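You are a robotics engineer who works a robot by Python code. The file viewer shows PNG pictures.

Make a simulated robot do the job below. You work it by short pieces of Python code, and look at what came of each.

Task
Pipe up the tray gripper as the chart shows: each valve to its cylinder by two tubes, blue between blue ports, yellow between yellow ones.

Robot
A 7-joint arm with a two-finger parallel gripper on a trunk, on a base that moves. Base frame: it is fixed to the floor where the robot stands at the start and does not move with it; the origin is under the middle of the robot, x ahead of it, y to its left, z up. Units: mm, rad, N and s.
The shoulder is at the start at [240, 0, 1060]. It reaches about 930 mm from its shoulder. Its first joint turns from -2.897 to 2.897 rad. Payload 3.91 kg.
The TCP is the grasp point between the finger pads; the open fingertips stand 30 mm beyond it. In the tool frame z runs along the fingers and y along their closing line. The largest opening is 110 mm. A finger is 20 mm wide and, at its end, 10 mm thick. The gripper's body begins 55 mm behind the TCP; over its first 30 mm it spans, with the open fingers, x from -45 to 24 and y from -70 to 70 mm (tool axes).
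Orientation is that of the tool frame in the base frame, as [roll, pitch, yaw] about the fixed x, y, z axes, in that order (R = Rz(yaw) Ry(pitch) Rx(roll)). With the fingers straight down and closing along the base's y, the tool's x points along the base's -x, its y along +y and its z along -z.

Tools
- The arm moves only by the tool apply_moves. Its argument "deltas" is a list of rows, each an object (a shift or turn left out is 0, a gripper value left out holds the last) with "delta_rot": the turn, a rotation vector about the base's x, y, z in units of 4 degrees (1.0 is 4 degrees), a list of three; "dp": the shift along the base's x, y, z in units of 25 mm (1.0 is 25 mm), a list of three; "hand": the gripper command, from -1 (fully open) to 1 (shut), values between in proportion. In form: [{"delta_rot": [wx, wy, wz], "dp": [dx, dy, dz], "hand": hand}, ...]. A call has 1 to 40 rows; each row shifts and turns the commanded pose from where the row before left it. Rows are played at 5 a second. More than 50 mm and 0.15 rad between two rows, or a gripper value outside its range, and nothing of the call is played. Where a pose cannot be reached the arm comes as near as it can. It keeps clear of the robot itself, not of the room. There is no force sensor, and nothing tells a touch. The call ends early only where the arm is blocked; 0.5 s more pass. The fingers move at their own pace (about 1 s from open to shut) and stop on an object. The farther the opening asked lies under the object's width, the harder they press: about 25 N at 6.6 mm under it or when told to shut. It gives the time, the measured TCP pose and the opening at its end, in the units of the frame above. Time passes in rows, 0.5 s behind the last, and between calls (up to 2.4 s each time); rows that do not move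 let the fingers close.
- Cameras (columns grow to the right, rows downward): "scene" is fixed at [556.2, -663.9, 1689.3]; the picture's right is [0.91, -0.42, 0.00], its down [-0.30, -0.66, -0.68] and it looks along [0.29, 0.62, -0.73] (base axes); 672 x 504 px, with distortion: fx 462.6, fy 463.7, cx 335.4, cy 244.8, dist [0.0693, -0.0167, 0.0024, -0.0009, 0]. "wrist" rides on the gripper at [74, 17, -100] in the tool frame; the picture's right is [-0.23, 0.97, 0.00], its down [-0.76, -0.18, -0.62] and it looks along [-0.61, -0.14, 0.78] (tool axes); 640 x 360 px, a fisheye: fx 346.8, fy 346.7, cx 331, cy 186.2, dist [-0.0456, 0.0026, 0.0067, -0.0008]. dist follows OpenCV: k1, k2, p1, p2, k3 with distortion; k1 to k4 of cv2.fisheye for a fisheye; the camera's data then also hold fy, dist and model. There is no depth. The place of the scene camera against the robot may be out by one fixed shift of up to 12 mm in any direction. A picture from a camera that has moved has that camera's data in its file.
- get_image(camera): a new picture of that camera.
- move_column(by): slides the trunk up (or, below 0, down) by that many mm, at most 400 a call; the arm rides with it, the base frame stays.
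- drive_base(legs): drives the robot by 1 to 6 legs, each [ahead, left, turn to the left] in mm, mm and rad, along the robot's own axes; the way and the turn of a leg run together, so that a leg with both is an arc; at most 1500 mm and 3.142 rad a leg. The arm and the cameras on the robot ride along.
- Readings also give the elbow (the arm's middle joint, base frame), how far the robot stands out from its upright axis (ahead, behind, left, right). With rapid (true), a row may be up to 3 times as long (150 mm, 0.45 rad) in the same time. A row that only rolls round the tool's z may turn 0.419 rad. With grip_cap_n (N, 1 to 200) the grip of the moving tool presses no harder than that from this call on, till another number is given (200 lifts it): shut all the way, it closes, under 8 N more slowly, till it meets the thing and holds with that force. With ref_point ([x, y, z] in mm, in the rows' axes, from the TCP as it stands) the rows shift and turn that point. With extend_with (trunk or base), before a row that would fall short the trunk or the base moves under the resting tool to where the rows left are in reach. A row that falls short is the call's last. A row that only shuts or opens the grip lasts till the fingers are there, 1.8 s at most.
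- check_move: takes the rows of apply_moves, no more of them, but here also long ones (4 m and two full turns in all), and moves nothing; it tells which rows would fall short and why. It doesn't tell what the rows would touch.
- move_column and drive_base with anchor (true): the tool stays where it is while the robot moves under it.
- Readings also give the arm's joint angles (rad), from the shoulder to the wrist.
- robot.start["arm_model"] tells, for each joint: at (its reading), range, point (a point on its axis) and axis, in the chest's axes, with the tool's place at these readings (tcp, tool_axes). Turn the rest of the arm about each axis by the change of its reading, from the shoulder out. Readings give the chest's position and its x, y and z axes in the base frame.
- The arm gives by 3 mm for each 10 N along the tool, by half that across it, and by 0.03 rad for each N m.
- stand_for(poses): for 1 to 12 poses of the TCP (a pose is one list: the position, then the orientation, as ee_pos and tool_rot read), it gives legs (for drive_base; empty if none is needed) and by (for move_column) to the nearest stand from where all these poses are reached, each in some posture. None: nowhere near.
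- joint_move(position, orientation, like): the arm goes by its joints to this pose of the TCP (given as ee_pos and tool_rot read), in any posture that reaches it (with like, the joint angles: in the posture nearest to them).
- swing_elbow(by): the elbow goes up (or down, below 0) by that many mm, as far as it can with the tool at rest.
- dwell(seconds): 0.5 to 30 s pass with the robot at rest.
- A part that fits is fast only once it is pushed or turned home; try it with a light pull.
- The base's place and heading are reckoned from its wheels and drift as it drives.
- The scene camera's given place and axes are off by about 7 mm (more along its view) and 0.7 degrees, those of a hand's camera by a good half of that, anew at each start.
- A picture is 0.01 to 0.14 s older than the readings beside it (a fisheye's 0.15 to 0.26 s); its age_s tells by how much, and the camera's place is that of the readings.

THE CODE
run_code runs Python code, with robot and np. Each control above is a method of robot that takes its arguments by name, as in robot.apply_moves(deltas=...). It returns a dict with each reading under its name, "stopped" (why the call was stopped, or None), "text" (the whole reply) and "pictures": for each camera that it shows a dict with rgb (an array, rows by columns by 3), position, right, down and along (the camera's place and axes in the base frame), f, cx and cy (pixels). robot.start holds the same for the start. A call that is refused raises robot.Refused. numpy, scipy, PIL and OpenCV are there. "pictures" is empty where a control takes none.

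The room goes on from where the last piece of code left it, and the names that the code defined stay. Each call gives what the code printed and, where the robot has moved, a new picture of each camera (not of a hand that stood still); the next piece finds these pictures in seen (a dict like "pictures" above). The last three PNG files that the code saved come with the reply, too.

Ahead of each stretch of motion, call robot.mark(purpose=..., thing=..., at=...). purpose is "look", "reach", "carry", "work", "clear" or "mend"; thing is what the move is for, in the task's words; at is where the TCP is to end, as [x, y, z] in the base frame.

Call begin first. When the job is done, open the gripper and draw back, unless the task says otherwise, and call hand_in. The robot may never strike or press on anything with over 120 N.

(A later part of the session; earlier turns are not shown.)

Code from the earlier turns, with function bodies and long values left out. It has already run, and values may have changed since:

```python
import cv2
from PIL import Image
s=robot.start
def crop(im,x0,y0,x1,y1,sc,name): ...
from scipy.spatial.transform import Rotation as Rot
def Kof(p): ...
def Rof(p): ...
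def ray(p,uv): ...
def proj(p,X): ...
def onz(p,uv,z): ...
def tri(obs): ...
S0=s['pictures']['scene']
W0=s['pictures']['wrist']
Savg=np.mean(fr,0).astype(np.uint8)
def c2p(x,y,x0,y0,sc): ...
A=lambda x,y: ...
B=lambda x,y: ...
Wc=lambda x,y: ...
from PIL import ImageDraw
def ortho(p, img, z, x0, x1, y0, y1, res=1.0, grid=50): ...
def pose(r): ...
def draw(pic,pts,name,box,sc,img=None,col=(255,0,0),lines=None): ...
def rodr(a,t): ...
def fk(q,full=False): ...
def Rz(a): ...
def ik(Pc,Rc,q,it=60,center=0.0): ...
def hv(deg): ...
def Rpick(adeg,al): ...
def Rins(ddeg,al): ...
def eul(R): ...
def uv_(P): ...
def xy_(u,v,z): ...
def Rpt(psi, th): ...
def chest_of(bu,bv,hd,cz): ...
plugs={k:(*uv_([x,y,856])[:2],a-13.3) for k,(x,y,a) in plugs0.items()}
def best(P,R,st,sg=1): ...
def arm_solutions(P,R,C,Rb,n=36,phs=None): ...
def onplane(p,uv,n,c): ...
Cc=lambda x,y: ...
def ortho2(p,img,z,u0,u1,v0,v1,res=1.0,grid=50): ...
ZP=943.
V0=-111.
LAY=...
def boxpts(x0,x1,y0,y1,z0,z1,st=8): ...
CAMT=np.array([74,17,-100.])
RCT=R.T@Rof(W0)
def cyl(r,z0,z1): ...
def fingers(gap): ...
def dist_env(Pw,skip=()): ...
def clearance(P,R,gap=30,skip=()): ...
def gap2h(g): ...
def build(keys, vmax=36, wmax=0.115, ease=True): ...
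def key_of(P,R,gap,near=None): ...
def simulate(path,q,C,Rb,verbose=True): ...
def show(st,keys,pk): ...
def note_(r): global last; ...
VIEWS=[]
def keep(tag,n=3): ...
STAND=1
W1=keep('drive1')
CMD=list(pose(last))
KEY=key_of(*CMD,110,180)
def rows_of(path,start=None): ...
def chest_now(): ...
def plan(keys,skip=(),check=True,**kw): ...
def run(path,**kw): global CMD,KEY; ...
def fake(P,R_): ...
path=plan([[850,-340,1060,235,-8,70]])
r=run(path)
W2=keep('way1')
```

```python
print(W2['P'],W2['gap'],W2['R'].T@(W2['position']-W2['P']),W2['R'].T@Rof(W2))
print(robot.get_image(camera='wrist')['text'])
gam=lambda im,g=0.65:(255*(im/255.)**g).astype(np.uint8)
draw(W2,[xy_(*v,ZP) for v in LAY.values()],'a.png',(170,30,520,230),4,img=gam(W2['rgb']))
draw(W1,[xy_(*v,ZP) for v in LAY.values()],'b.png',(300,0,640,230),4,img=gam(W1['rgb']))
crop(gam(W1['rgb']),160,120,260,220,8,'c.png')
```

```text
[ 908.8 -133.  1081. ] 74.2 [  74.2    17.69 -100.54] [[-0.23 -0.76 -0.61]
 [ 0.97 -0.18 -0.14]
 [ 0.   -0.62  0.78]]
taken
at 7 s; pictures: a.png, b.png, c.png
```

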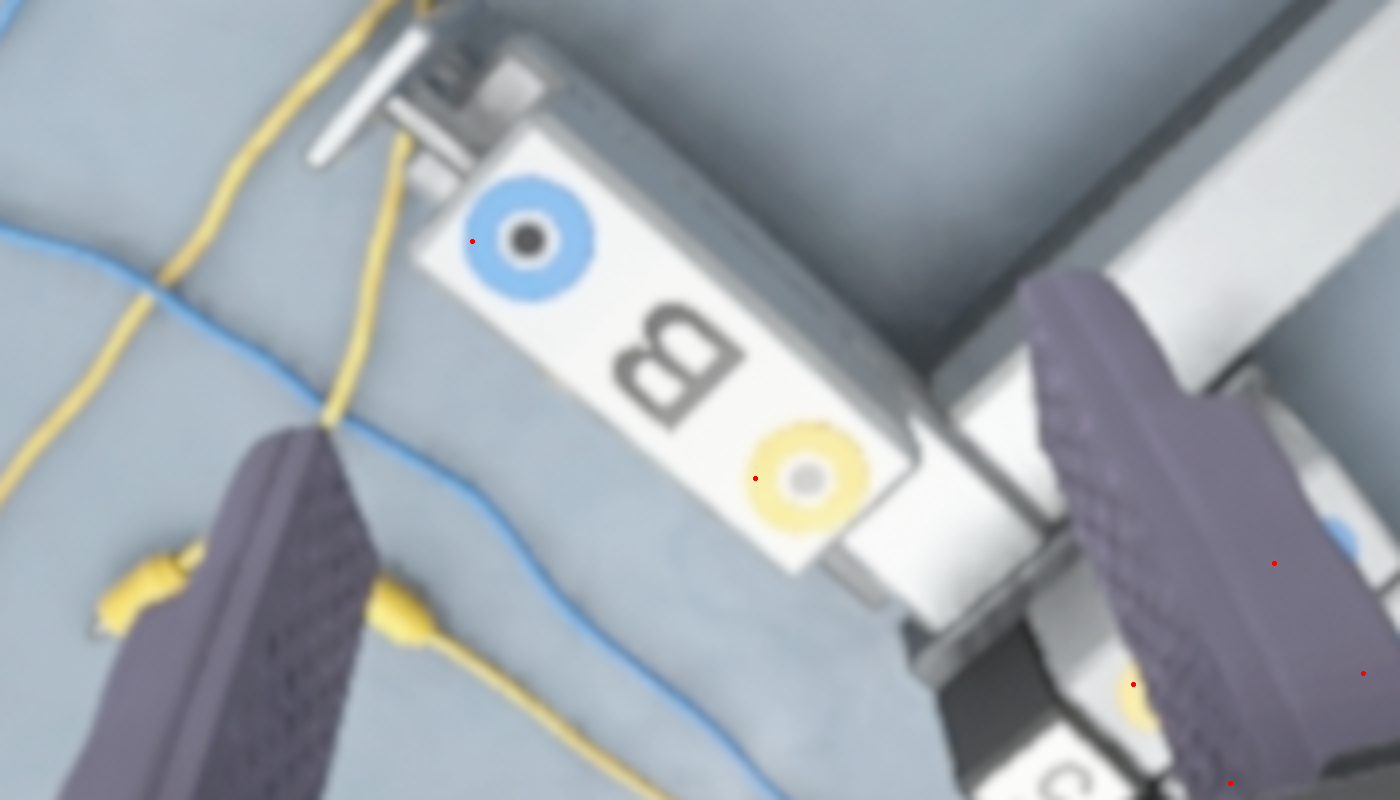

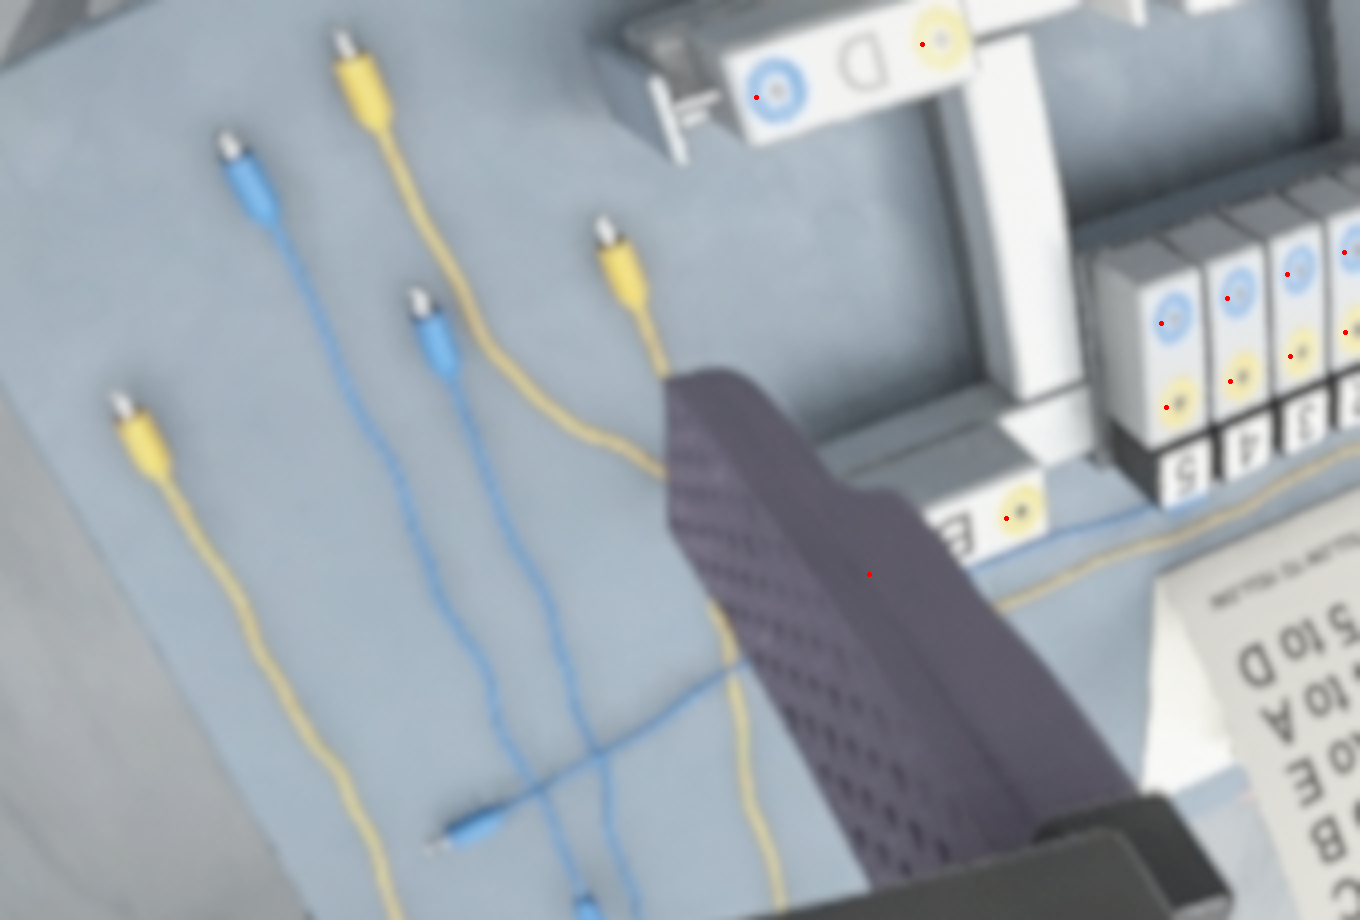

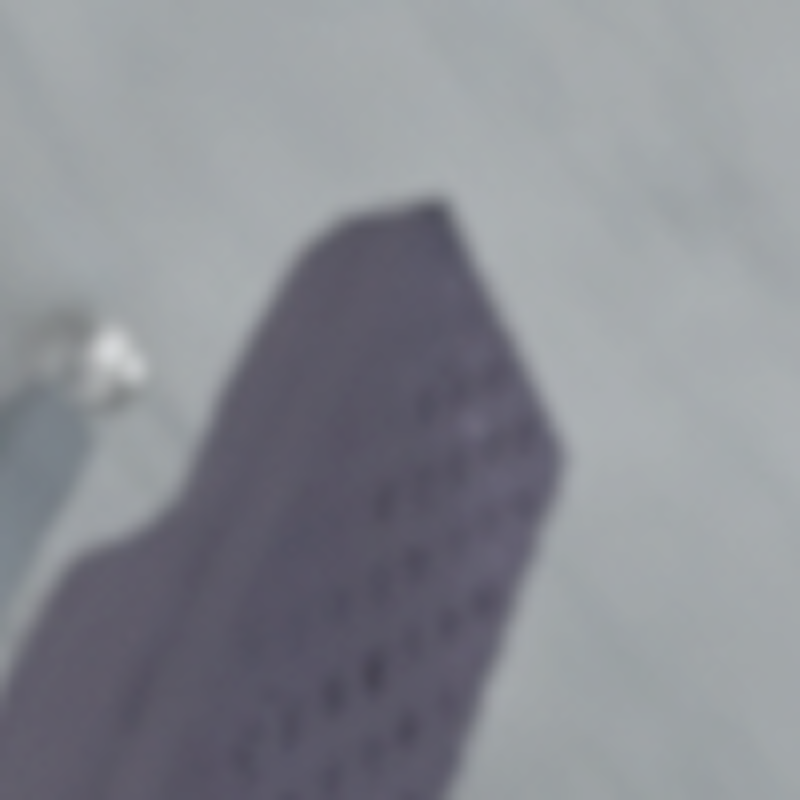

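```python
from scipy.optimize import least_squares
from scipy.ndimage import map_coordinates
def chroma(img,col):
    f=img.astype(float);S_=f.sum(2)+30
    return (f[...,2]-f[...,0])/S_*(1 if col=='b' else -1)
def ring(pic,X,col,search=6,ro=14.,verbose=False):
    ch=chroma(pic['rgb'],col);X=np.array(X,float)
    def samp(P):
        uv=proj(pic,P.reshape(-1,3));return map_coordinates(ch,[uv[:,1],uv[:,0]],order=1,cval=np.nan).reshape(P.shape[:-1])
    an=np.linspace(0,2*np.pi,48,endpoint=False);D=np.c_[np.cos(an),np.sin(an),0*an]
    if search:
        g=np.arange(-search,search+.1,1.);G=np.array([[a,b,0] for a in g for b in g])
        sc=np.nan_to_num(samp(X+G[:,None]+D*10.5)).mean(1)-.5*np.nan_to_num(samp(X+G[:,None]+D*16.5)).mean(1)-.5*np.nan_to_num(samp(X+G[:,None]+D*3.5)).mean(1)
        X=X+G[sc.argmax()]
    rr=np.arange(9,18,.2)
    for it in range(3):
        pr=samp(X+D[:,None]*rr[None,:,None]);E=[]
        hi=np.nanpercentile(pr[:,5],75)
        for d,q in zip(D,pr):
            if np.isnan(q).any(): continue
            a=q[3:8].mean();b=q[-6:].mean()
            if a<0.6*hi or a-b<0.5*hi or hi<0.025: continue
            h=(a+b)/2;j=np.where((q[:-1]>=h)&(q[1:]<h))[0]
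            if len(j)!=1: continue
            j=j[0];E.append((X+d*(rr[j]+.2*(q[j]-h)/(q[j]-q[j+1])))[:2])
        if len(E)<14: return None
        E=np.array(E)
        f=least_squares(lambda x:np.r_[np.linalg.norm(E-x[:2],axis=1)-x[2],(x[2]-ro)*.5],[*X[:2],ro],loss='cauchy',f_scale=.3)
        X=np.r_[f.x[:2],X[2]]
    return dict(uv=proj(pic,X),X=X,r=f.x[2],n=len(E),rms=float(np.median(abs(f.fun))))
W0=dict(W0);W0['P'],W0['R']=pose(s);W0['stand']=0;W0['tag']='start';VIEWS.insert(0,W0)
for W in VIEWS:
    W['obs']={}
    for k,v in LAY.items():
        X=xy_(*v,ZP);px=proj(W,X)
        if not(5<px[0]<635 and 5<px[1]<300): continue
        o=ring(W,X,k[1],search=12)
        if o: 
            print(W['tag'],k,o['uv'],uv_(o['X']-X),round(o['r'],2),o['n'],round(o['rms'],2))
            if o['n']>=36: W['obs'][k]=o['uv']
```

```text
start Dy [459.82 173.72] [3.15 4.95 0.  ] 12.75 48 0.16
start Db [410.76 192.12] [2.66 4.42 0.  ] 12.24 48 0.12
start Eb [586.6  122.65] [3.94 4.73 0.  ] 12.5 46 0.21
start Ey [548.16 138.97] [4.2  3.33 0.  ] 13.06 48 0.16
start 1b [604.71 183.55] [4.28 4.98 0.  ] 13.05 48 0.35
start 1y [602.61 199.66] [3.81 4.83 0.  ] 13.36 48 0.28
start 2b [586.85 192.36] [4.53 3.9  0.  ] 13.16 42 0.25
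drive1 By [555.15 127.36] [-0.51  8.76  0.  ] 13.34 48 0.25
drive1 Dy [534.82   9.1 ] [-0.36  8.6   0.  ] 12.84 37 0.11
drive1 Db [493.75  22.22] [-0.22  8.21  0.  ] 12.28 48 0.05
drive1 3b [624.45  67.14] [-0.19  8.17  0.  ] 12.98 48 0.25
drive1 3y [624.75  87.49] [-0.22  7.59  0.  ] 13.24 48 0.26
drive1 4b [609.26  72.89] [-0.44  7.71  0.  ] 12.88 48 0.25
drive1 4y [610.07  93.59] [-0.31  7.61  0.  ] 13.11 48 0.26
drive1 5b [592.96  79.2 ] [-0.46  7.54  0.  ] 12.8 48 0.21
drive1 5y [594.23 100.18] [-0.3   7.55  0.  ] 13.13 48 0.16
way1 By [371.43 149.4 ] [-6.79  7.54  0.  ] 12.29 48 0.1
way1 Bb [301.67  89.44] [-7.06  7.56  0.  ] 12.03 48 0.06
way1 Eb [636.09 154.34] [-3.89  7.46  0.  ] 12.27 29 0.15
way1 Ey [619.63 106.62] [-4.53  7.84  0.  ] 12.68 48 0.19
way1 4b [516.5  199.77] [-3.47  6.94  0.  ] 14.3 15 0.04
way1 5b [495.68 172.32] [-4.04  6.93  0.  ] 14.27 15 0.12
way1 5y [463.88 200.2 ] [-7.47  7.41  0.  ] 14.44 14 0.06
at 7 s; pictures: none, as the robot has not moved
```

```python
SS=dict(S0);SS['rgb']=Savg;SS['obs']={}
for k,v in LAY.items():
    o=ring(SS,xy_(*v,ZP),k[1],search=3,ro=12.5)
    if o and o['n']>30: SS['obs'][k]=o['uv']
print(len(SS['obs']))
CAMT=np.mean([W['R'].T@(W['position']-W['P']) for W in VIEWS],0)
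RCT=Rot.from_matrix([W['R'].T@Rof(W) for W in VIEWS]).mean().as_matrix();print(CAMT)
def setpose(pic,pos,M):
    d=dict(pic);d['position']=pos;d['right'],d['down'],d['along']=M.T;return d
def corr(pic,e):
    M=Rof(pic);return setpose(pic,pic['position']+M@e[:3],M@Rot.from_rotvec(np.radians(e[3:6])).as_matrix())
def toolcam(e): return corr(setpose(W0,CAMT,RCT),e)
FO=[([10,-55,30],c2p(443,198,160,120,8)),([-10,-55,30],c2p(568,460,160,120,8)),([10,55,30],c2p(666,376,300,0,4)),([-10,55,30],c2p(668,524,300,0,4)),
([10,-37.1,30],c2p(326,425,170,30,4)),([-10,-37.1,30],c2p(380,563,170,30,4)),([10,37.1,30],c2p(1019,283,170,30,4)),([-10,37.1,30],c2p(1042,440,170,30,4))]
Wb=lambda x,y:c2p(x,y,300,0,4)
PO={'Y3a':[(0,Wc(294,346)),(1,Wb(362,90)),('s',B(118,828))],'B3a':[(0,Wc(219,408)),(1,Wb(251,187)),('s',B(229,900))],'B2a':[(0,Wc(358,490)),(1,Wb(435,344)),('s',B(316,710))],'Y5a':[(0,Wc(168,544)),(1,Wb(145,443)),('s',B(505,943))]}
CEN=np.array([780.,V0])
def lay_w(k,fr,zp):
    a=np.radians(fr[2]);d=np.array(LAY[k] if isinstance(k,str) else k[:2])-CEN
    return xy_(CEN[0]+fr[0]+np.cos(a)*d[0]-np.sin(a)*d[1],CEN[1]+fr[1]+np.sin(a)*d[0]+np.cos(a)*d[1],zp)
def bundle(wf=1.0,verbose=True):
    ns=max(W['stand'] for W in VIEWS)+1;Vs=[W for W in VIEWS];pk=list(PO)
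    def un(x):
        return x[:6],x[6:12],x[12],x[13],x[14:14+3*ns].reshape(-1,3),x[14+3*ns:14+3*ns+2*len(pk)].reshape(-1,2),x[14+3*ns+2*len(pk):-2].reshape(-1,6),x[-2:]
    def res(x,det=False):
        e,es,zp,zpl,fr,pl,ev,fp=un(x);r=[e[:3]/3,e[3:]/.35,es[:3]/8,es[3:]/.7,fr[:,:2].ravel()/15,fr[:,2]/1.,(ev[:,:3]/.35).ravel(),(ev[:,3:]/.06).ravel(),fp/[.5,.5]];D={}
        cs=[corr(corr(W,v),e) for W,v in zip(Vs,ev)];sc=corr(SS,es)
        for W,c in zip(Vs,cs):
            if W.get('obs'):
                d=proj(c,[lay_w(k,fr[W['stand']],zp) for k in W['obs']])-np.array(list(W['obs'].values()));r.append(d.ravel()/.3);D[W['tag']]=d
        d=proj(sc,[lay_w(k,fr[0],zp) for k in SS['obs']])-np.array(list(SS['obs'].values()));r.append(d.ravel()/.3);D['scene']=d
        Fp=np.array([f[0] for f in FO],float);Fp[:,2]+=fp[0];Fp[:,0]+=np.sign(Fp[:,0])*fp[1]
        d=proj(toolcam(e),Fp)-np.array([f[1] for f in FO]);r.append(d.ravel()/.7*wf);D['fing']=d
        for k,q in zip(pk,pl):
            for i,uv in PO[k]:
                d=proj(sc if i=='s' else cs[i],lay_w(q,fr[0 if i=='s' else Vs[i]['stand']],zpl))-uv;r.append(d/.6);D[k+str(i)]=d
        return D if det else np.concatenate(r)
    x0=np.r_[np.zeros(12),ZP,856,np.zeros(3*ns),np.ravel([plugs[k][:2] for k in pk]),np.zeros(6*len(Vs)),0,0]
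    f=least_squares(res,x0,loss='soft_l1');e,es,zp,zpl,fr,pl,ev,fp=un(f.x)
    sd=np.sqrt(np.diag(np.linalg.inv(f.jac.T@f.jac)))
    if verbose:
        print('cam',e,'sd',sd[:6],'\nscene',es,'\nzp %.2f (%.2f) zplug %.2f (%.2f)'%(zp,sd[12],zpl,sd[13]),'\nframes',fr,'fp',fp,'camT',toolcam(e)['position'])
        print({k:round(float(np.sqrt(np.mean(d**2))),2) for k,d in res(f.x,True).items()})
    return dict(e=e,es=es,zp=zp,zpl=zpl,fr=fr,ev=ev,det=res(f.x,True))
BA=bundle(0.0);BA=bundle();print(BA['det']['fing'])
```

```text
20
[  73.33   16.88 -100.9 ]
cam [-4.72 -0.3  -0.09  0.12 -0.15 -0.04] sd [1.11 2.11 2.56 0.17 0.18 0.22] 
scene [ 5.56 -5.76  1.27 -0.39 -0.23  0.14] 
zp 940.80 (2.98) zplug 857.54 (3.38) 
frames [[ 1.03 -0.6  -0.12]
 [-2.2   3.89 -0.28]] fp [0. 0.] camT [  74.68   12.35 -100.79]
{'start': 0.28, 'drive1': 0.15, 'way1': 0.22, 'scene': 0.12, 'fing': 3.27, 'Y3a0': 0.42, 'Y3a1': 0.16, 'Y3as': 0.19, 'B3a0': 0.3, 'B3a1': 0.09, 'B3as': 0.19, 'B2a0': 0.15, 'B2a1': 0.13, 'B2as': 0.15, 'Y5a0': 0.09, 'Y5a1': 0.26, 'Y5as': 0.18}
cam [-3.39 -0.75  4.99  0.36 -0.09 -0.13] sd [0.37 0.52 0.61 0.15 0.12 0.11] 
scene [ 6.62 -4.14  5.9  -0.41 -0.27  0.09] 
zp 935.80 (1.05) zplug 851.57 (1.76) 
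frames [[ 2.37  0.73 -0.04]
 [-2.29  5.41 -0.18]] fp [-0.1  -0.57] camT [ 71.65  13.   -96.54]
{'start': 0.31, 'drive1': 0.19, 'way1': 0.22, 'scene': 0.12, 'fing': 0.72, 'Y3a0': 0.4, 'Y3a1': 0.18, 'Y3as': 0.16, 'B3a0': 0.32, 'B3a1': 0.06, 'B3as': 0.21, 'B2a0': 0.17, 'B2a1': 0.13, 'B2as': 0.17, 'Y5a0': 0.01, 'Y5a1': 0.23, 'Y5as': 0.2}
[[-0.04 -0.05]
 [-0.07  0.23]
 [-0.39  0.53]
 [ 0.42  2.09]
 [-0.01 -0.62]
 [ 0.68 -0.32]
 [ 0.67 -0.04]
 [-1.27 -0.45]]
at 7 s; pictures: none, as the robot has not moved
```

```python
FR=BA['fr'][1].copy()
X=lay_w((1014,-317),FR,0);k=uv_(X);print(k)
path=plan([[k[0],k[1]+12,905,270,-47,40]])
r=run(path);W3=keep('pre1')
print(W3['R'].T@(W3['position']-W3['P']))
crop(gam(W3['rgb']),200,60,500,260,4,'a.png')
```

```text
[1011.06 -312.33    0.  ]
10 rows; clearance {'body': (22.1, 'sol', 8), 'conn': (42.3, 'sol', 6), 'flange': (68.6, 'sol', 9), 'cam': (109.7, 'sol', 9), 'wrist': (67.4, 'chart', 9), 'fing': (18.0, 'B', 5)}
sim err 0.0 worst margin (0.33, 6, 0) q [-1.    1.3   1.4   1.16  1.11  1.34  1.28] elbow [ 662.8   -36.81 1055.55]
check: every row is in reach
t 9.8 stopped None gap 41.0 q [-0.983, 1.265, 1.344, 1.143, 1.162, 1.37, 1.278] elbow [ 660.98  -41.06 1044.7 ] chest z 1147.2
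err uvz [ 0.07  0.42 -1.9 ] rot [ 0.01  0.03 -0.04]
[  76.15   17.59 -101.02]
at 10 s; pictures: scene, wrist, a.png
```

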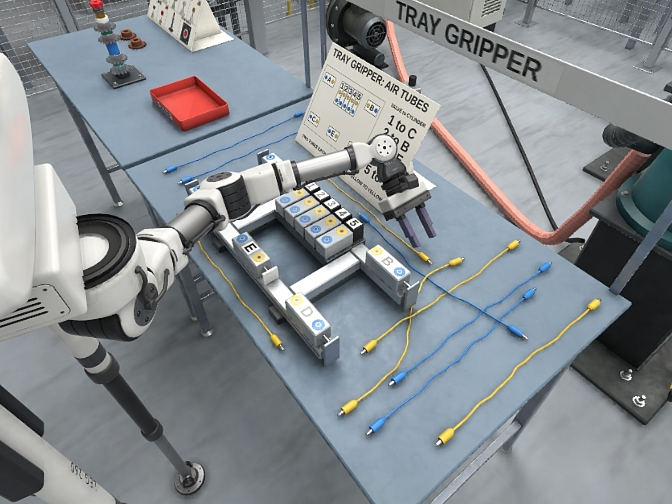

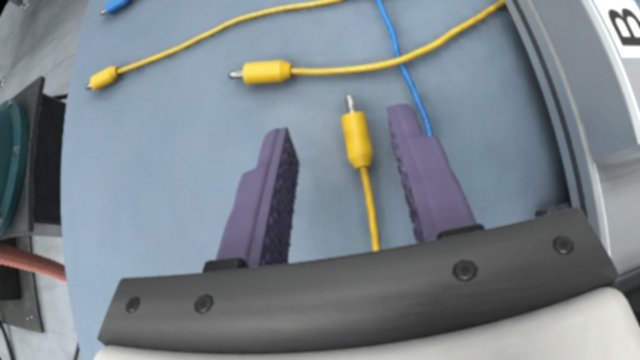

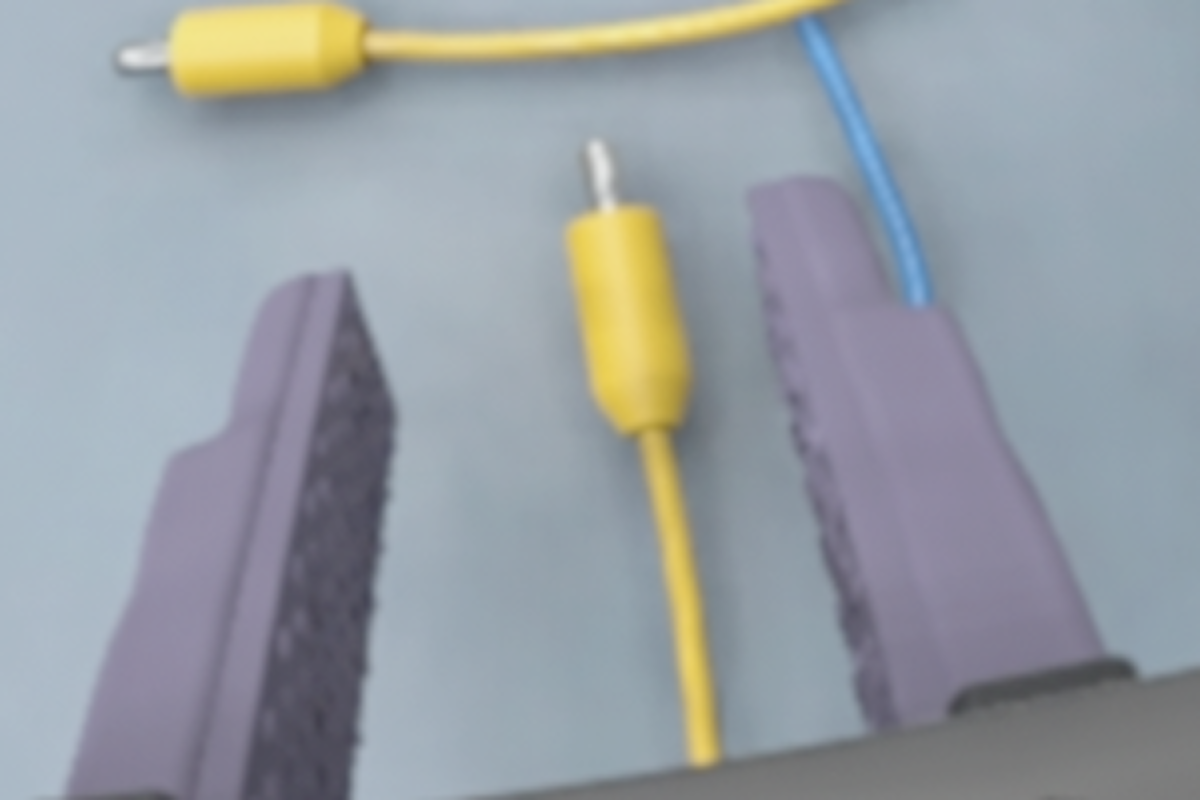

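```python
r=robot.dwell(seconds=0.5);note_(r);W3=VIEWS.pop();W3=keep('pre1');print(W3['R'].T@(W3['position']-W3['P']), uv_(W3['P']-CMD[0]))
for W in VIEWS:
    W['obs']={}
    for k,v in LAY.items():
        X=lay_w(k,BA['fr'][W['stand']],BA['zp']);c=corr(W,BA['e']);px=proj(c,X)
        if not(5<px[0]<635 and 5<px[1]<300): continue
        o=ring(c,X,k[1],search=3,ro=12.2)
        if o and o['n']>=40: W['obs'][k]=o['uv']
crop(gam(W3['rgb']),60,0,460,200,3,'a.png')
crop(gam(W2['rgb']),60,20,340,260,4,'b.png')
```

```text
t 10.3 stopped None gap 41.0 q [-0.984, 1.265, 1.344, 1.145, 1.164, 1.37, 1.276] elbow [ 660.5   -43.52 1044.7 ] chest z 1147.2
[  74.44   16.64 -100.8 ] [-0.1   0.56 -1.8 ]
at 10 s; pictures: scene, wrist, a.png, b.png
```

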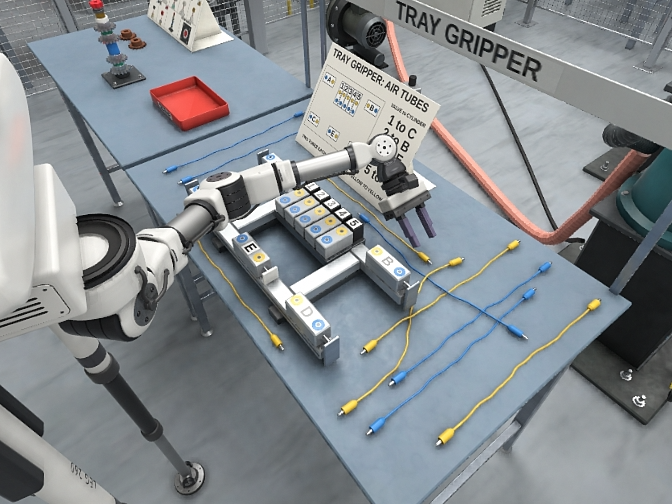

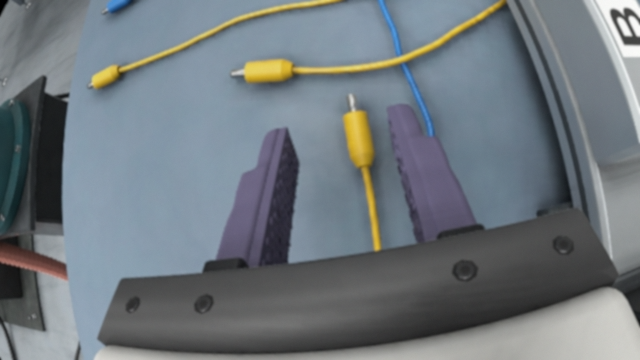

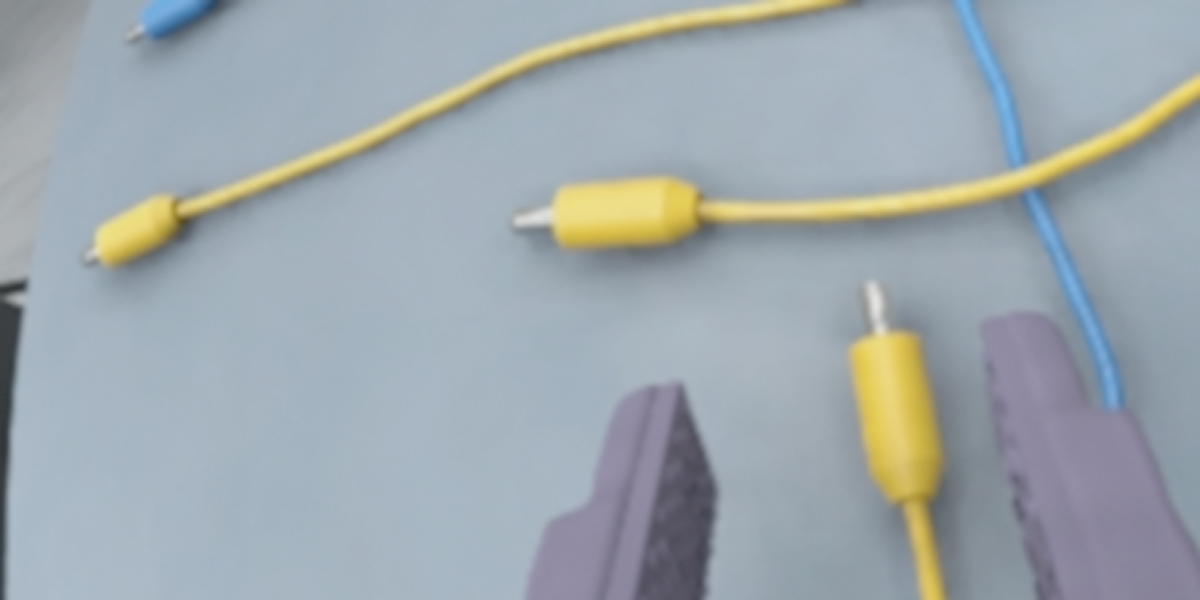

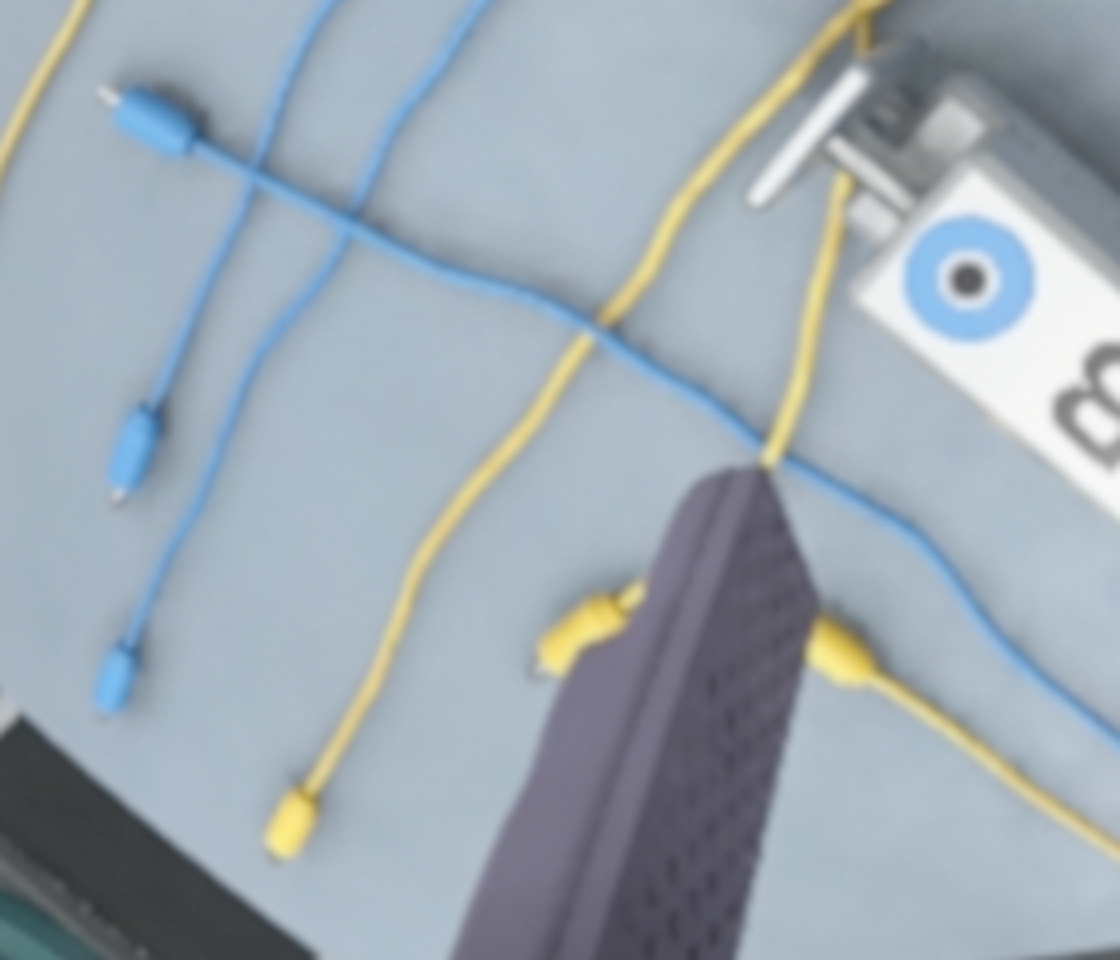

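```python
from scipy.spatial import ConvexHull
SHP=dict(r=6.5,L1=23.,L2=7.,r2=3.8,Lp=10.)
def colorness(img,col):
    f=img.astype(float);return f[...,2]-f[...,0] if col=='b' else (f[...,0]+f[...,1])/2-f[...,2]
def plug_pts(Sh,t,shp=None,n=36):
    shp=shp or SHP;t=np.array(t)/np.linalg.norm(t);e1=np.cross(t,[.3,.5,.8]);e1/=np.linalg.norm(e1);e2=np.cross(t,e1)
    a=np.linspace(0,2*np.pi,n,endpoint=False);c=np.cos(a)[:,None]*e1+np.sin(a)[:,None]*e2
    return np.r_[Sh+shp['r']*c,Sh-shp['L1']*t+shp['r']*c,Sh-(shp['L1']+shp['L2'])*t+shp['r2']*c]
def und(pic,uv): return ray(pic,uv)@Rof(pic)
def hull_of(pic,Sh,t,shp=None):
    uv=proj(pic,plug_pts(Sh,t,shp));h=ConvexHull(uv);return uv[h.vertices],h.equations
def edges(pic,Sh,t,col,w=4.,step=1.5,mask=None):
    Cn=colorness(pic['rgb'],col);H,_=hull_of(pic,Sh,t);H=np.r_[H,H[:1]]
    L=np.r_[0,np.cumsum(np.linalg.norm(np.diff(H,axis=0),axis=1))];ss=np.arange(0,L[-1],step)
    f=lambda s_:np.c_[np.interp(s_%L[-1],L,H[:,0]),np.interp(s_%L[-1],L,H[:,1])]
    Q=f(ss);T=f(ss+1.2)-f(ss-1.2);T/=np.linalg.norm(T,axis=1,keepdims=True);N=np.c_[T[:,1],-T[:,0]]
    N*=np.sign(np.sum(N*(Q-Q.mean(0)),1))[:,None]
    o=np.arange(-w,w+.01,.25);E=[]
    ins=np.median(map_coordinates(Cn,(Q.mean(0)*.4+Q*.6).T[::-1],order=1))
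    for q,n in zip(Q,N):
        P=q+o[:,None]*n
        if P.min()<0 or P[:,0].max()>Cn.shape[1]-1 or P[:,1].max()>Cn.shape[0]-1: continue
        if mask is not None and mask(q): continue
        pr=map_coordinates(Cn,P.T[::-1],order=1);a=pr[:4].mean();b=pr[-3:].mean()
        if a-b<0.45*abs(ins) or a<0.5*ins: continue
        h=(a+b)/2;j=np.where((pr[:-1]>=h)&(pr[1:]<h))[0]
        if len(j)!=1: continue
        j=j[0];E.append(P[j]+.25*n*(pr[j]-h)/(pr[j]-pr[j+1]))
    return np.array(E).reshape(-1,2)
def sdist(pic,Sh,t,E,shp=None):
    _,eq=hull_of(pic,Sh,t,shp);return (E@eq[:,:2].T+eq[:,2]).max(1)
def fit_flat(pic,Sh,adeg,col,free_shape=False,ws=(8,5,4,4),zfree=False,mask=None):
    x=np.array([Sh[0],Sh[1],adeg,Sh[2]]);shp=dict(SHP)
    for w in ws:
        E=edges(pic,np.r_[x[:2],x[3]],hv(x[2]),col,w,mask=mask)
        def rs(y):
            sh=dict(SHP,r=y[4],L1=y[5],L2=y[6],r2=y[7]) if free_shape else SHP
            return np.r_[sdist(pic,np.r_[y[:2],y[3]],hv(y[2]),E,sh),(y[3]-Sh[2])*(0.01 if zfree else 100)]
        y0=np.r_[x,[shp[k] for k in('r','L1','L2','r2')]] if free_shape else x
        f=least_squares(rs,y0,loss='cauchy' if w<6 else 'soft_l1',f_scale=.5,diff_step=None,x_scale=1.0);x=f.x[:4]
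        if free_shape: shp.update(zip(('r','L1','L2','r2'),f.x[4:]))
    return dict(Sh=np.r_[x[:2],x[3]],a=x[2],E=E,rms=float(np.median(abs(f.fun))),shp=shp)
def overlay(pic,Sh,t,name,E=None,half=60,sc=7,extra=()):
    c=proj(pic,Sh-8*np.array(t));x0=int(np.clip(c[0]-half,0,pic['rgb'].shape[1]-2*half));y0=int(np.clip(c[1]-half,0,pic['rgb'].shape[0]-2*half))
    I=Image.fromarray(cv2.resize(gam(pic['rgb'],.8)[y0:y0+2*half,x0:x0+2*half],None,fx=sc,fy=sc,interpolation=cv2.INTER_CUBIC));d=ImageDraw.Draw(I)
    f=lambda uv:((uv[0]-x0+.5)*sc-.5,(uv[1]-y0+.5)*sc-.5)
    H,_=hull_of(pic,Sh,t);d.line([f(q) for q in np.r_[H,H[:1]]],fill=(255,0,0));d.line([f(q) for q in proj(pic,[Sh,Sh+SHP['Lp']*np.array(t)])],fill=(255,0,0))
    for q in (E if E is not None else []): x,y=f(q);d.ellipse([x-1,y-1,x+1,y+1],fill=(0,120,0))
    for X in extra: x,y=f(proj(pic,X));d.ellipse([x-3,y-3,x+3,y+3],outline=(255,0,255))
    if name: I.save(name)
    return I
c3=corr(W3,BA['e']);zpl=853
for nm,px,a in[('Y2b',(354,112),270+13.3),('Y3b',(246,72),3)]:
    F=fit_flat(c3,onz(c3,px,zpl),a,'y',free_shape=True);print(nm,uv_(F['Sh']),F['a']-13.3,F['rms'],len(F['E']),F['shp'])
    overlay(c3,F['Sh'],hv(F['a']),nm+'.png',F['E'])
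```

```text
Y2b [1005.54 -331.83  853.  ] 270.0223657663217 0.060947012706435544 94 {'r': np.float64(6.543172756644577), 'L1': np.float64(23.721093922263183), 'L2': np.float64(5.900519467441052), 'r2': np.float64(3.896753991932676), 'Lp': 10.0}
Y3b [1066.47 -377.09  853.  ] -12.243926326529168 0.06632102670074858 82 {'r': np.float64(6.733427577317469), 'L1': np.float64(23.27268876765061), 'L2': np.float64(5.881637431039177), 'r2': np.float64(4.126544117063678), 'Lp': 10.0}
at 10 s; pictures: Y2b.png, Y3b.png
```

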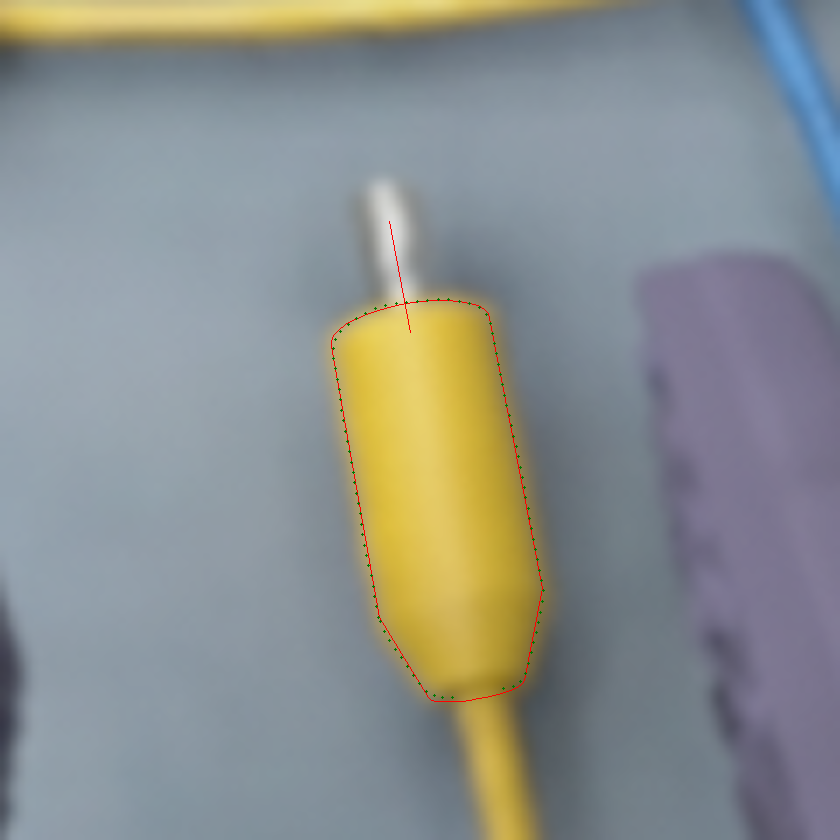

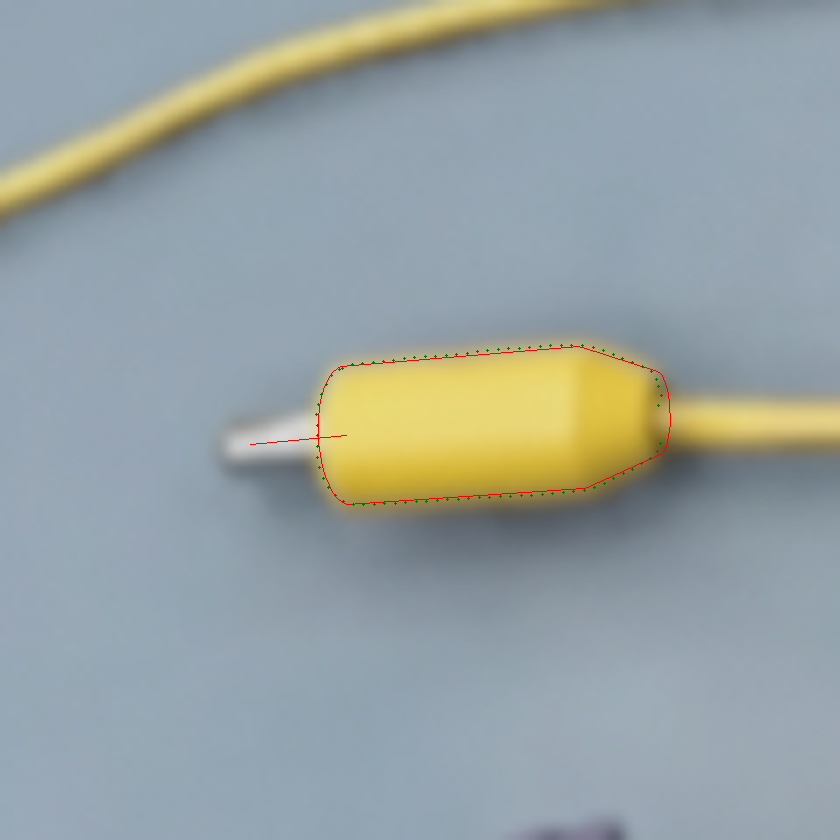

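```python
SHP.update(r=6.55,L1=24.,L2=6.,r2=4.,Lp=14.)
W3p=lambda x,y:c2p(x,y,60,0,3)
FO=FO[:4]+[([10,-20.5,30],W3p(681,382)),([-10,-20.5,30],W3p(719,487)),([10,20.5,30],W3p(982,321))]
PO={}
def addobs(k,i):
    W=SS if i=='s' else VIEWS[i];c=corr(W,BA['es'] if i=='s' else BA['e']);fr=BA['fr'][0 if i=='s' else W['stand']]
    a=plugs[k][2]+13.3;Sh=lay_w(plugs[k],fr,852)+14*hv(a)
    F=fit_flat(c,Sh,a,k[0].lower(),ws=(4,3,3,3) if i=='s' else (6,4,3,3));C_=F['Sh']-15*hv(F['a'])
    print(k,i,uv_(C_),round(F['a']-13.3,1),round(F['rms'],2),len(F['E']))
    PO.setdefault(k,[]).append((i,proj(c,C_)))
for k,ii in {'Y3a':[0,1,'s'],'B3a':[0,1,'s'],'Y5a':[0,1,'s'],'Y4a':[1,'s'],'Y2b':[2,3,'s'],'Y3b':[3,'s'],'Y4b':[2,3,'s'],'B1b':[1,2,'s'],'B3b':[2,'s'],'Y1b':[0,'s']}.items():
    for i in ii: addobs(k,i)
import inspect
EVS=(.7,.12)
def bundle(wf=1.0,verbose=True,useplugs=True):
    ns=max(W['stand'] for W in VIEWS)+1;Vs=[W for W in VIEWS if W.get('obs') or VIEWS.index(W)<4] if False else [W for i,W in enumerate(VIEWS) if W.get('obs') or i<4];pk=list(PO) if useplugs else []
    def un(x):
        return x[:6],x[6:12],x[12],x[13],x[14:14+3*ns].reshape(-1,3),x[14+3*ns:14+3*ns+2*len(pk)].reshape(-1,2),x[14+3*ns+2*len(pk):-2].reshape(-1,6),x[-2:]
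    def res(x,det=False):
        e,es,zp,zpl,fr,pl,ev,fp=un(x);r=[e[:3]/3,e[3:]/.35,es[:3]/8,es[3:]/.7,fr[:,:2].ravel()/15,fr[:,2]/1.,(ev[:,:3]/EVS[0]).ravel(),(ev[:,3:]/EVS[1]).ravel(),fp/[.5,.5],[(zpl-852)/50]];D={}
        cs=[corr(corr(W,v),e) for W,v in zip(Vs,ev)];sc=corr(SS,es)
        for W,c in zip(Vs,cs):
            if W.get('obs'):
                d=proj(c,[lay_w(k,fr[W['stand']],zp) for k in W['obs']])-np.array(list(W['obs'].values()));r.append(d.ravel()/.25);D[W['tag']]=d
        d=proj(sc,[lay_w(k,fr[0],zp) for k in SS['obs']])-np.array(list(SS['obs'].values()));r.append(d.ravel()/.2);D['scene']=d
        Fp=np.array([f[0] for f in FO],float);Fp[:,2]+=fp[0];Fp[:,0]+=np.sign(Fp[:,0])*fp[1]
        d=proj(toolcam(e),Fp)-np.array([f[1] for f in FO]);r.append(d.ravel()/.8*wf);D['fing']=d
        for k,q in zip(pk,pl):
            for i,uv in PO[k]:
                d=proj(sc if i=='s' else cs[i],lay_w(q,fr[0 if i=='s' else Vs[i]['stand']],zpl))-uv;r.append(d/.3);D[k+str(i)]=d
        return D if det else np.concatenate(r)
    x0=np.r_[np.zeros(12),937,853,np.zeros(3*ns),np.ravel([plugs[k][:2] for k in pk]),np.zeros(6*len(Vs)),0,0]
    f=least_squares(res,x0,loss='soft_l1');e,es,zp,zpl,fr,pl,ev,fp=un(f.x)
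    sd=np.sqrt(np.diag(np.linalg.inv(f.jac.T@f.jac)))
    if verbose:
        print('cam',e,'sd',sd[:6],'\nscene',es,'\nzp %.2f (%.2f) zplug %.2f (%.2f)'%(zp,sd[12],zpl,sd[13]),'\nframes',fr,'fp',fp,'camT',toolcam(e)['position'])
        print({k:round(float(np.sqrt(np.mean(d**2))),2) for k,d in res(f.x,True).items()})
    return dict(e=e,es=es,zp=zp,zpl=zpl,fr=fr,ev=ev,det=res(f.x,True),pl=dict(zip(pk,pl)))
BA=bundle(0.0);BA=bundle();print(BA['det']['fing'],BA['ev'])
```

```text
Y3a 0 [ 645.22 -493.65  852.  ] 178.4 0.18 32
Y3a 1 [ 638.23 -489.71  852.  ] 178.4 0.27 35
Y3a s [ 643.2  -494.49  852.  ] 178.0 0.29 31
B3a 0 [ 664.19 -549.92  852.  ] 181.2 0.11 30
B3a 1 [ 658.35 -546.05  852.  ] 182.0 0.19 34
B3a s [ 663.29 -550.73  852.  ] 182.0 0.21 31
Y5a 0 [ 748.08 -637.33  852.  ] 180.4 0.13 26
Y5a 1 [ 741.21 -633.99  852.  ] 178.9 0.25 32
Y5a s [ 747.   -638.92  852.  ] 179.9 0.35 31
Y4a 1 [ 751.71 -417.85  852.  ] 183.5 0.24 32
Y4a s [ 757.67 -422.35  852.  ] 184.8 0.23 27
Y2b 2 [1006.59 -314.93  852.  ] -90.4 0.12 28
Y2b 3 [1007.52 -311.    852.  ] -93.0 0.31 15
Y2b s [1013.22 -315.68  852.  ] -89.9 0.17 23
Y3b 3 [1055.   -375.04  852.  ] -11.0 0.29 54
Y3b s [1059.43 -375.2   852.  ] -13.7 0.1 23
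Y4b 2 [1200.74 -420.43  852.  ] -0.2 0.16 31
Y4b 3 [1202.28 -424.36  852.  ] -0.4 0.06 52
Y4b s [1208.69 -424.56  852.  ] -0.0 0.1 22
B1b 1 [1009.63 -574.43  852.  ] -80.2 0.23 26
B1b 2 [1009.89 -573.84  852.  ] -80.8 0.17 39
B1b s [1017.33 -578.59  852.  ] -80.3 0.23 29
B3b 2 [1107.56 -533.69  852.  ] 1.2 0.12 37
B3b s [1114.9  -538.27  852.  ] 1.8 0.16 23
Y1b 0 [ 609.03 -292.3   852.  ] -90.8 0.17 37
Y1b s [ 609.95 -289.25  852.  ] -91.3 0.09 26
cam [-2.98 -1.23  2.88  0.09 -0.08 -0.37] sd [1.18 1.49 2.42 0.13 0.13 0.19] 
scene [10.61 -6.04  5.93 -0.41 -0.54 -0.2 ] 
zp 937.08 (2.58) zplug 854.03 (2.41) 
frames [[ 1.66  1.93  0.34]
 [-3.33  5.54  0.02]] fp [0. 0.] camT [ 73.2   13.78 -97.88]
{'start': 0.28, 'drive1': 0.18, 'way1': 0.27, 'scene': 0.12, 'fing': 1.79, 'Y3a0': 0.33, 'Y3a1': 0.07, 'Y3as': 0.21, 'B3a0': 0.04, 'B3a1': 0.12, 'B3as': 0.1, 'Y5a0': 0.17, 'Y5a1': 0.06, 'Y5as': 0.09, 'Y4a1': 0.1, 'Y4as': 0.12, 'Y2b2': 1.9, 'Y2b3': 0.21, 'Y2bs': 0.03, 'Y3b3': 0.09, 'Y3bs': 1.17, 'Y4b2': 0.28, 'Y4b3': 0.12, 'Y4bs': 0.01, 'B1b1': 0.13, 'B1b2': 0.14, 'B1bs': 0.11, 'B3b2': 0.05, 'B3bs': 0.1, 'Y1b0': 0.17, 'Y1bs': 0.79}
cam [-3.15 -1.17  5.2   0.14 -0.14 -0.23] sd [0.38 0.48 0.67 0.12 0.12 0.14] 
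scene [11.22 -4.4   7.01 -0.42 -0.45 -0.07] 
zp 935.24 (1.05) zplug 852.13 (1.06) 
frames [[ 3.38  0.31  0.18]
 [-1.91  5.58 -0.1 ]] fp [ 0.02 -0.71] camT [ 71.78  13.27 -96.11]
{'start': 0.29, 'drive1': 0.19, 'way1': 0.27, 'scene': 0.12, 'fing': 0.74, 'Y3a0': 0.33, 'Y3a1': 0.08, 'Y3as': 0.19, 'B3a0': 0.05, 'B3a1': 0.13, 'B3as': 0.09, 'Y5a0': 0.14, 'Y5a1': 0.06, 'Y5as': 0.09, 'Y4a1': 0.11, 'Y4as': 0.12, 'Y2b2': 1.94, 'Y2b3': 0.21, 'Y2bs': 0.05, 'Y3b3': 0.09, 'Y3bs': 1.12, 'Y4b2': 0.24, 'Y4b3': 0.12, 'Y4bs': 0.02, 'B1b1': 0.17, 'B1b2': 0.11, 'B1bs': 0.13, 'B3b2': 0.05, 'B3bs': 0.1, 'Y1b0': 0.18, 'Y1bs': 0.82}
[[-0.18 -0.47]
 [-0.43 -0.69]
 [-0.25  0.52]
 [ 0.47  1.55]
 [ 0.94 -0.54]
 [ 0.46  0.23]
 [-1.54  0.27]] [[-0.04  0.1  -0.24  0.   -0.03  0.01]
 [ 0.27 -0.39 -0.49  0.06  0.06  0.02]
 [-0.16  0.08  0.05  0.01 -0.04 -0.04]
 [-0.2  -0.36  0.52 -0.02  0.01 -0.79]]
at 10 s; pictures: none, as the robot has not moved
```

```python
def coarse(pic,Sh,a,col,rad=12,da=20):
    Cn=colorness(pic['rgb'],col)
    I_=np.array([[s_,w] for s_ in(-2,-8,-15,-22) for w in(-4.5,0,4.5)]+[[-27,0]]);O_=np.array([[s_,w] for s_ in(-2,-12,-22,-30,-35) for w in(-9,9)]+[[3,-4.5],[3,4.5],[3,0]])
    best_=(-1e9,);C0=Sh-15*hv(a);g=np.arange(-rad,rad+.1,1.5);G=np.array([[x,y,0] for x in g for y in g])
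    for aa in np.arange(a-da,a+da+.1,5):
        t=hv(aa);n=hv(aa+90)
        def sm(Q):
            P=C0+G[:,None]+((Q[:,0]+15)[:,None]*t+Q[:,1][:,None]*n)[None];uv=proj(pic,P.reshape(-1,3))
            return map_coordinates(Cn,uv.T[::-1],order=1,mode='nearest').reshape(len(G),-1).mean(1)
        sc=sm(I_)-sm(O_);j=sc.argmax()
        if sc[j]>best_[0]: best_=(sc[j],C0+G[j]+15*t,aa)
    return best_[1],best_[2]
def addobs(k,i):
    W=SS if i=='s' else VIEWS[i];c=corr(W,BA['es'] if i=='s' else BA['e']);fr=BA['fr'][0 if i=='s' else W['stand']]
    a=plugs[k][2]+13.3;Sh=lay_w(plugs[k],fr,852)+14*hv(a);Sh,a=coarse(c,Sh,a,k[0].lower())
    F=fit_flat(c,Sh,a,k[0].lower(),ws=(3,3,3) if i=='s' else (4,3,3));C_=F['Sh']-15*hv(F['a'])
    print(k,i,uv_(C_),round(F['a']-13.3,1),round(F['rms'],2),len(F['E']))
    PO.setdefault(k,[]).append((i,proj(c,C_)))
PO={}
for k,ii in {'Y3a':[0,1,'s'],'B3a':[0,1,'s'],'Y5a':[0,1,'s'],'Y4a':[1,'s'],'Y2b':[2,3,'s'],'Y3b':[3,'s'],'Y4b':[2,3,'s'],'B1b':[1,2,'s'],'B3b':[2,'s'],'Y1b':[0,'s']}.items():
    for i in ii: addobs(k,i)
BA=bundle(0.0);BA=bundle();print(BA['det']['fing'],BA['ev'])
```

```text
Y3a 0 [ 645.37 -494.83  852.  ] 178.1 0.23 33
Y3a 1 [ 639.45 -491.    852.  ] 178.4 0.26 35
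Y3a s [ 645.64 -495.62  852.  ] 178.1 0.29 31
B3a 0 [ 660.71 -551.37  852.  ] 182.8 0.03 23
B3a 1 [ 659.66 -547.32  852.  ] 182.0 0.19 34
B3a s [ 665.95 -551.72  852.  ] 182.3 0.21 31
Y5a 0 [ 748.97 -639.42  852.  ] 179.1 0.11 27
Y5a 1 [ 742.75 -635.31  852.  ] 179.0 0.24 32
Y5a s [ 749.9  -639.52  852.  ] 180.0 0.34 31
Y4a 1 [ 753.81 -418.95  852.  ] 184.1 0.25 32
Y4a s [ 759.66 -423.09  852.  ] 185.0 0.23 27
Y2b 2 [1009.22 -301.61  852.  ] -98.9 0.37 33
Y2b 3 [1005.59 -317.    852.  ] -89.9 0.09 94
Y2b s [1014.47 -315.49  852.  ] -89.7 0.18 23
Y3b 3 [1052.5  -373.92  852.  ] -12.3 0.22 81
Y3b s [1060.85 -374.79  852.  ] -13.4 0.09 23
Y4b 2 [1203.08 -419.69  852.  ] -0.1 0.16 30
Y4b 3 [1202.23 -423.27  852.  ] -0.5 0.06 52
Y4b s [1210.09 -423.51  852.  ] 0.3 0.1 22
B1b 1 [1011.86 -575.64  852.  ] -81.7 0.23 26
B1b 2 [1011.11 -573.24  852.  ] -80.8 0.17 39
B1b s [1019.64 -578.14  852.  ] -79.9 0.23 29
B3b 2 [1109.21 -533.19  852.  ] 1.4 0.09 36
B3b s [1116.88 -537.47  852.  ] 2.1 0.16 23
Y1b 0 [ 610.13 -293.22  852.  ] -90.8 0.17 37
Y1b s [ 611.53 -291.13  852.  ] -90.9 0.09 26
cam [-5.03  0.63 -1.97  0.13 -0.23 -0.01] sd [1.14 1.41 2.24 0.13 0.13 0.18] 
scene [ 5.03 -5.19 -0.89 -0.36 -0.19  0.16] 
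zp 942.32 (2.36) zplug 858.75 (2.22) 
frames [[ 0.33 -1.79 -0.15]
 [-2.39  2.96 -0.23]] fp [-0. -0.] camT [  75.19   12.15 -102.84]
{'start': 0.27, 'drive1': 0.13, 'way1': 0.27, 'scene': 0.12, 'fing': 4.5, 'Y3a0': 0.26, 'Y3a1': 0.11, 'Y3as': 0.13, 'B3a0': 1.35, 'B3a1': 0.18, 'B3as': 0.13, 'Y5a0': 0.12, 'Y5a1': 0.12, 'Y5as': 0.03, 'Y4a1': 0.04, 'Y4as': 0.05, 'Y2b2': 5.35, 'Y2b3': 0.18, 'Y2bs': 0.2, 'Y3b3': 0.09, 'Y3bs': 0.61, 'Y4b2': 0.22, 'Y4b3': 0.11, 'Y4bs': 0.1, 'B1b1': 0.21, 'B1b2': 0.04, 'B1bs': 0.11, 'B3b2': 0.05, 'B3bs': 0.06, 'Y1b0': 0.2, 'Y1bs': 0.63}
cam [-3.03 -0.63  4.75  0.24 -0.24 -0.04] sd [0.41 0.55 0.75 0.13 0.13 0.13] 
scene [ 8.04 -2.73  5.8  -0.38 -0.23  0.19] 
zp 935.58 (1.10) zplug 852.52 (1.19) 
frames [[ 3.65 -1.34 -0.15]
 [-1.43  4.21 -0.22]] fp [-0.32 -0.76] camT [ 71.62  13.36 -96.79]
{'start': 0.28, 'drive1': 0.15, 'way1': 0.27, 'scene': 0.12, 'fing': 0.66, 'Y3a0': 0.24, 'Y3a1': 0.07, 'Y3as': 0.13, 'B3a0': 1.42, 'B3a1': 0.21, 'B3as': 0.1, 'Y5a0': 0.09, 'Y5a1': 0.08, 'Y5as': 0.05, 'Y4a1': 0.04, 'Y4as': 0.05, 'Y2b2': 5.95, 'Y2b3': 0.24, 'Y2bs': 0.34, 'Y3b3': 0.08, 'Y3bs': 0.5, 'Y4b2': 0.18, 'Y4b3': 0.11, 'Y4bs': 0.08, 'B1b1': 0.3, 'B1b2': 0.06, 'B1bs': 0.09, 'B3b2': 0.05, 'B3bs': 0.07, 'Y1b0': 0.19, 'Y1bs': 0.63}
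[[ 0.24 -0.07]
 [-0.02 -0.53]
 [-0.48  0.07]
 [ 0.43  0.88]
 [ 1.16 -0.37]
 [ 0.72  0.14]
 [-1.59  0.11]] [[-0.03 -0.15  0.09 -0.05 -0.06 -0.03]
 [-0.29 -0.35 -0.68  0.02  0.02 -0.06]
 [-1.2  -0.31 -0.07  0.11 -0.04 -0.13]
 [-0.36  2.45 -0.1  -0.03 -0.05  0.21]]
at 10 s; pictures: none, as the robot has not moved
```

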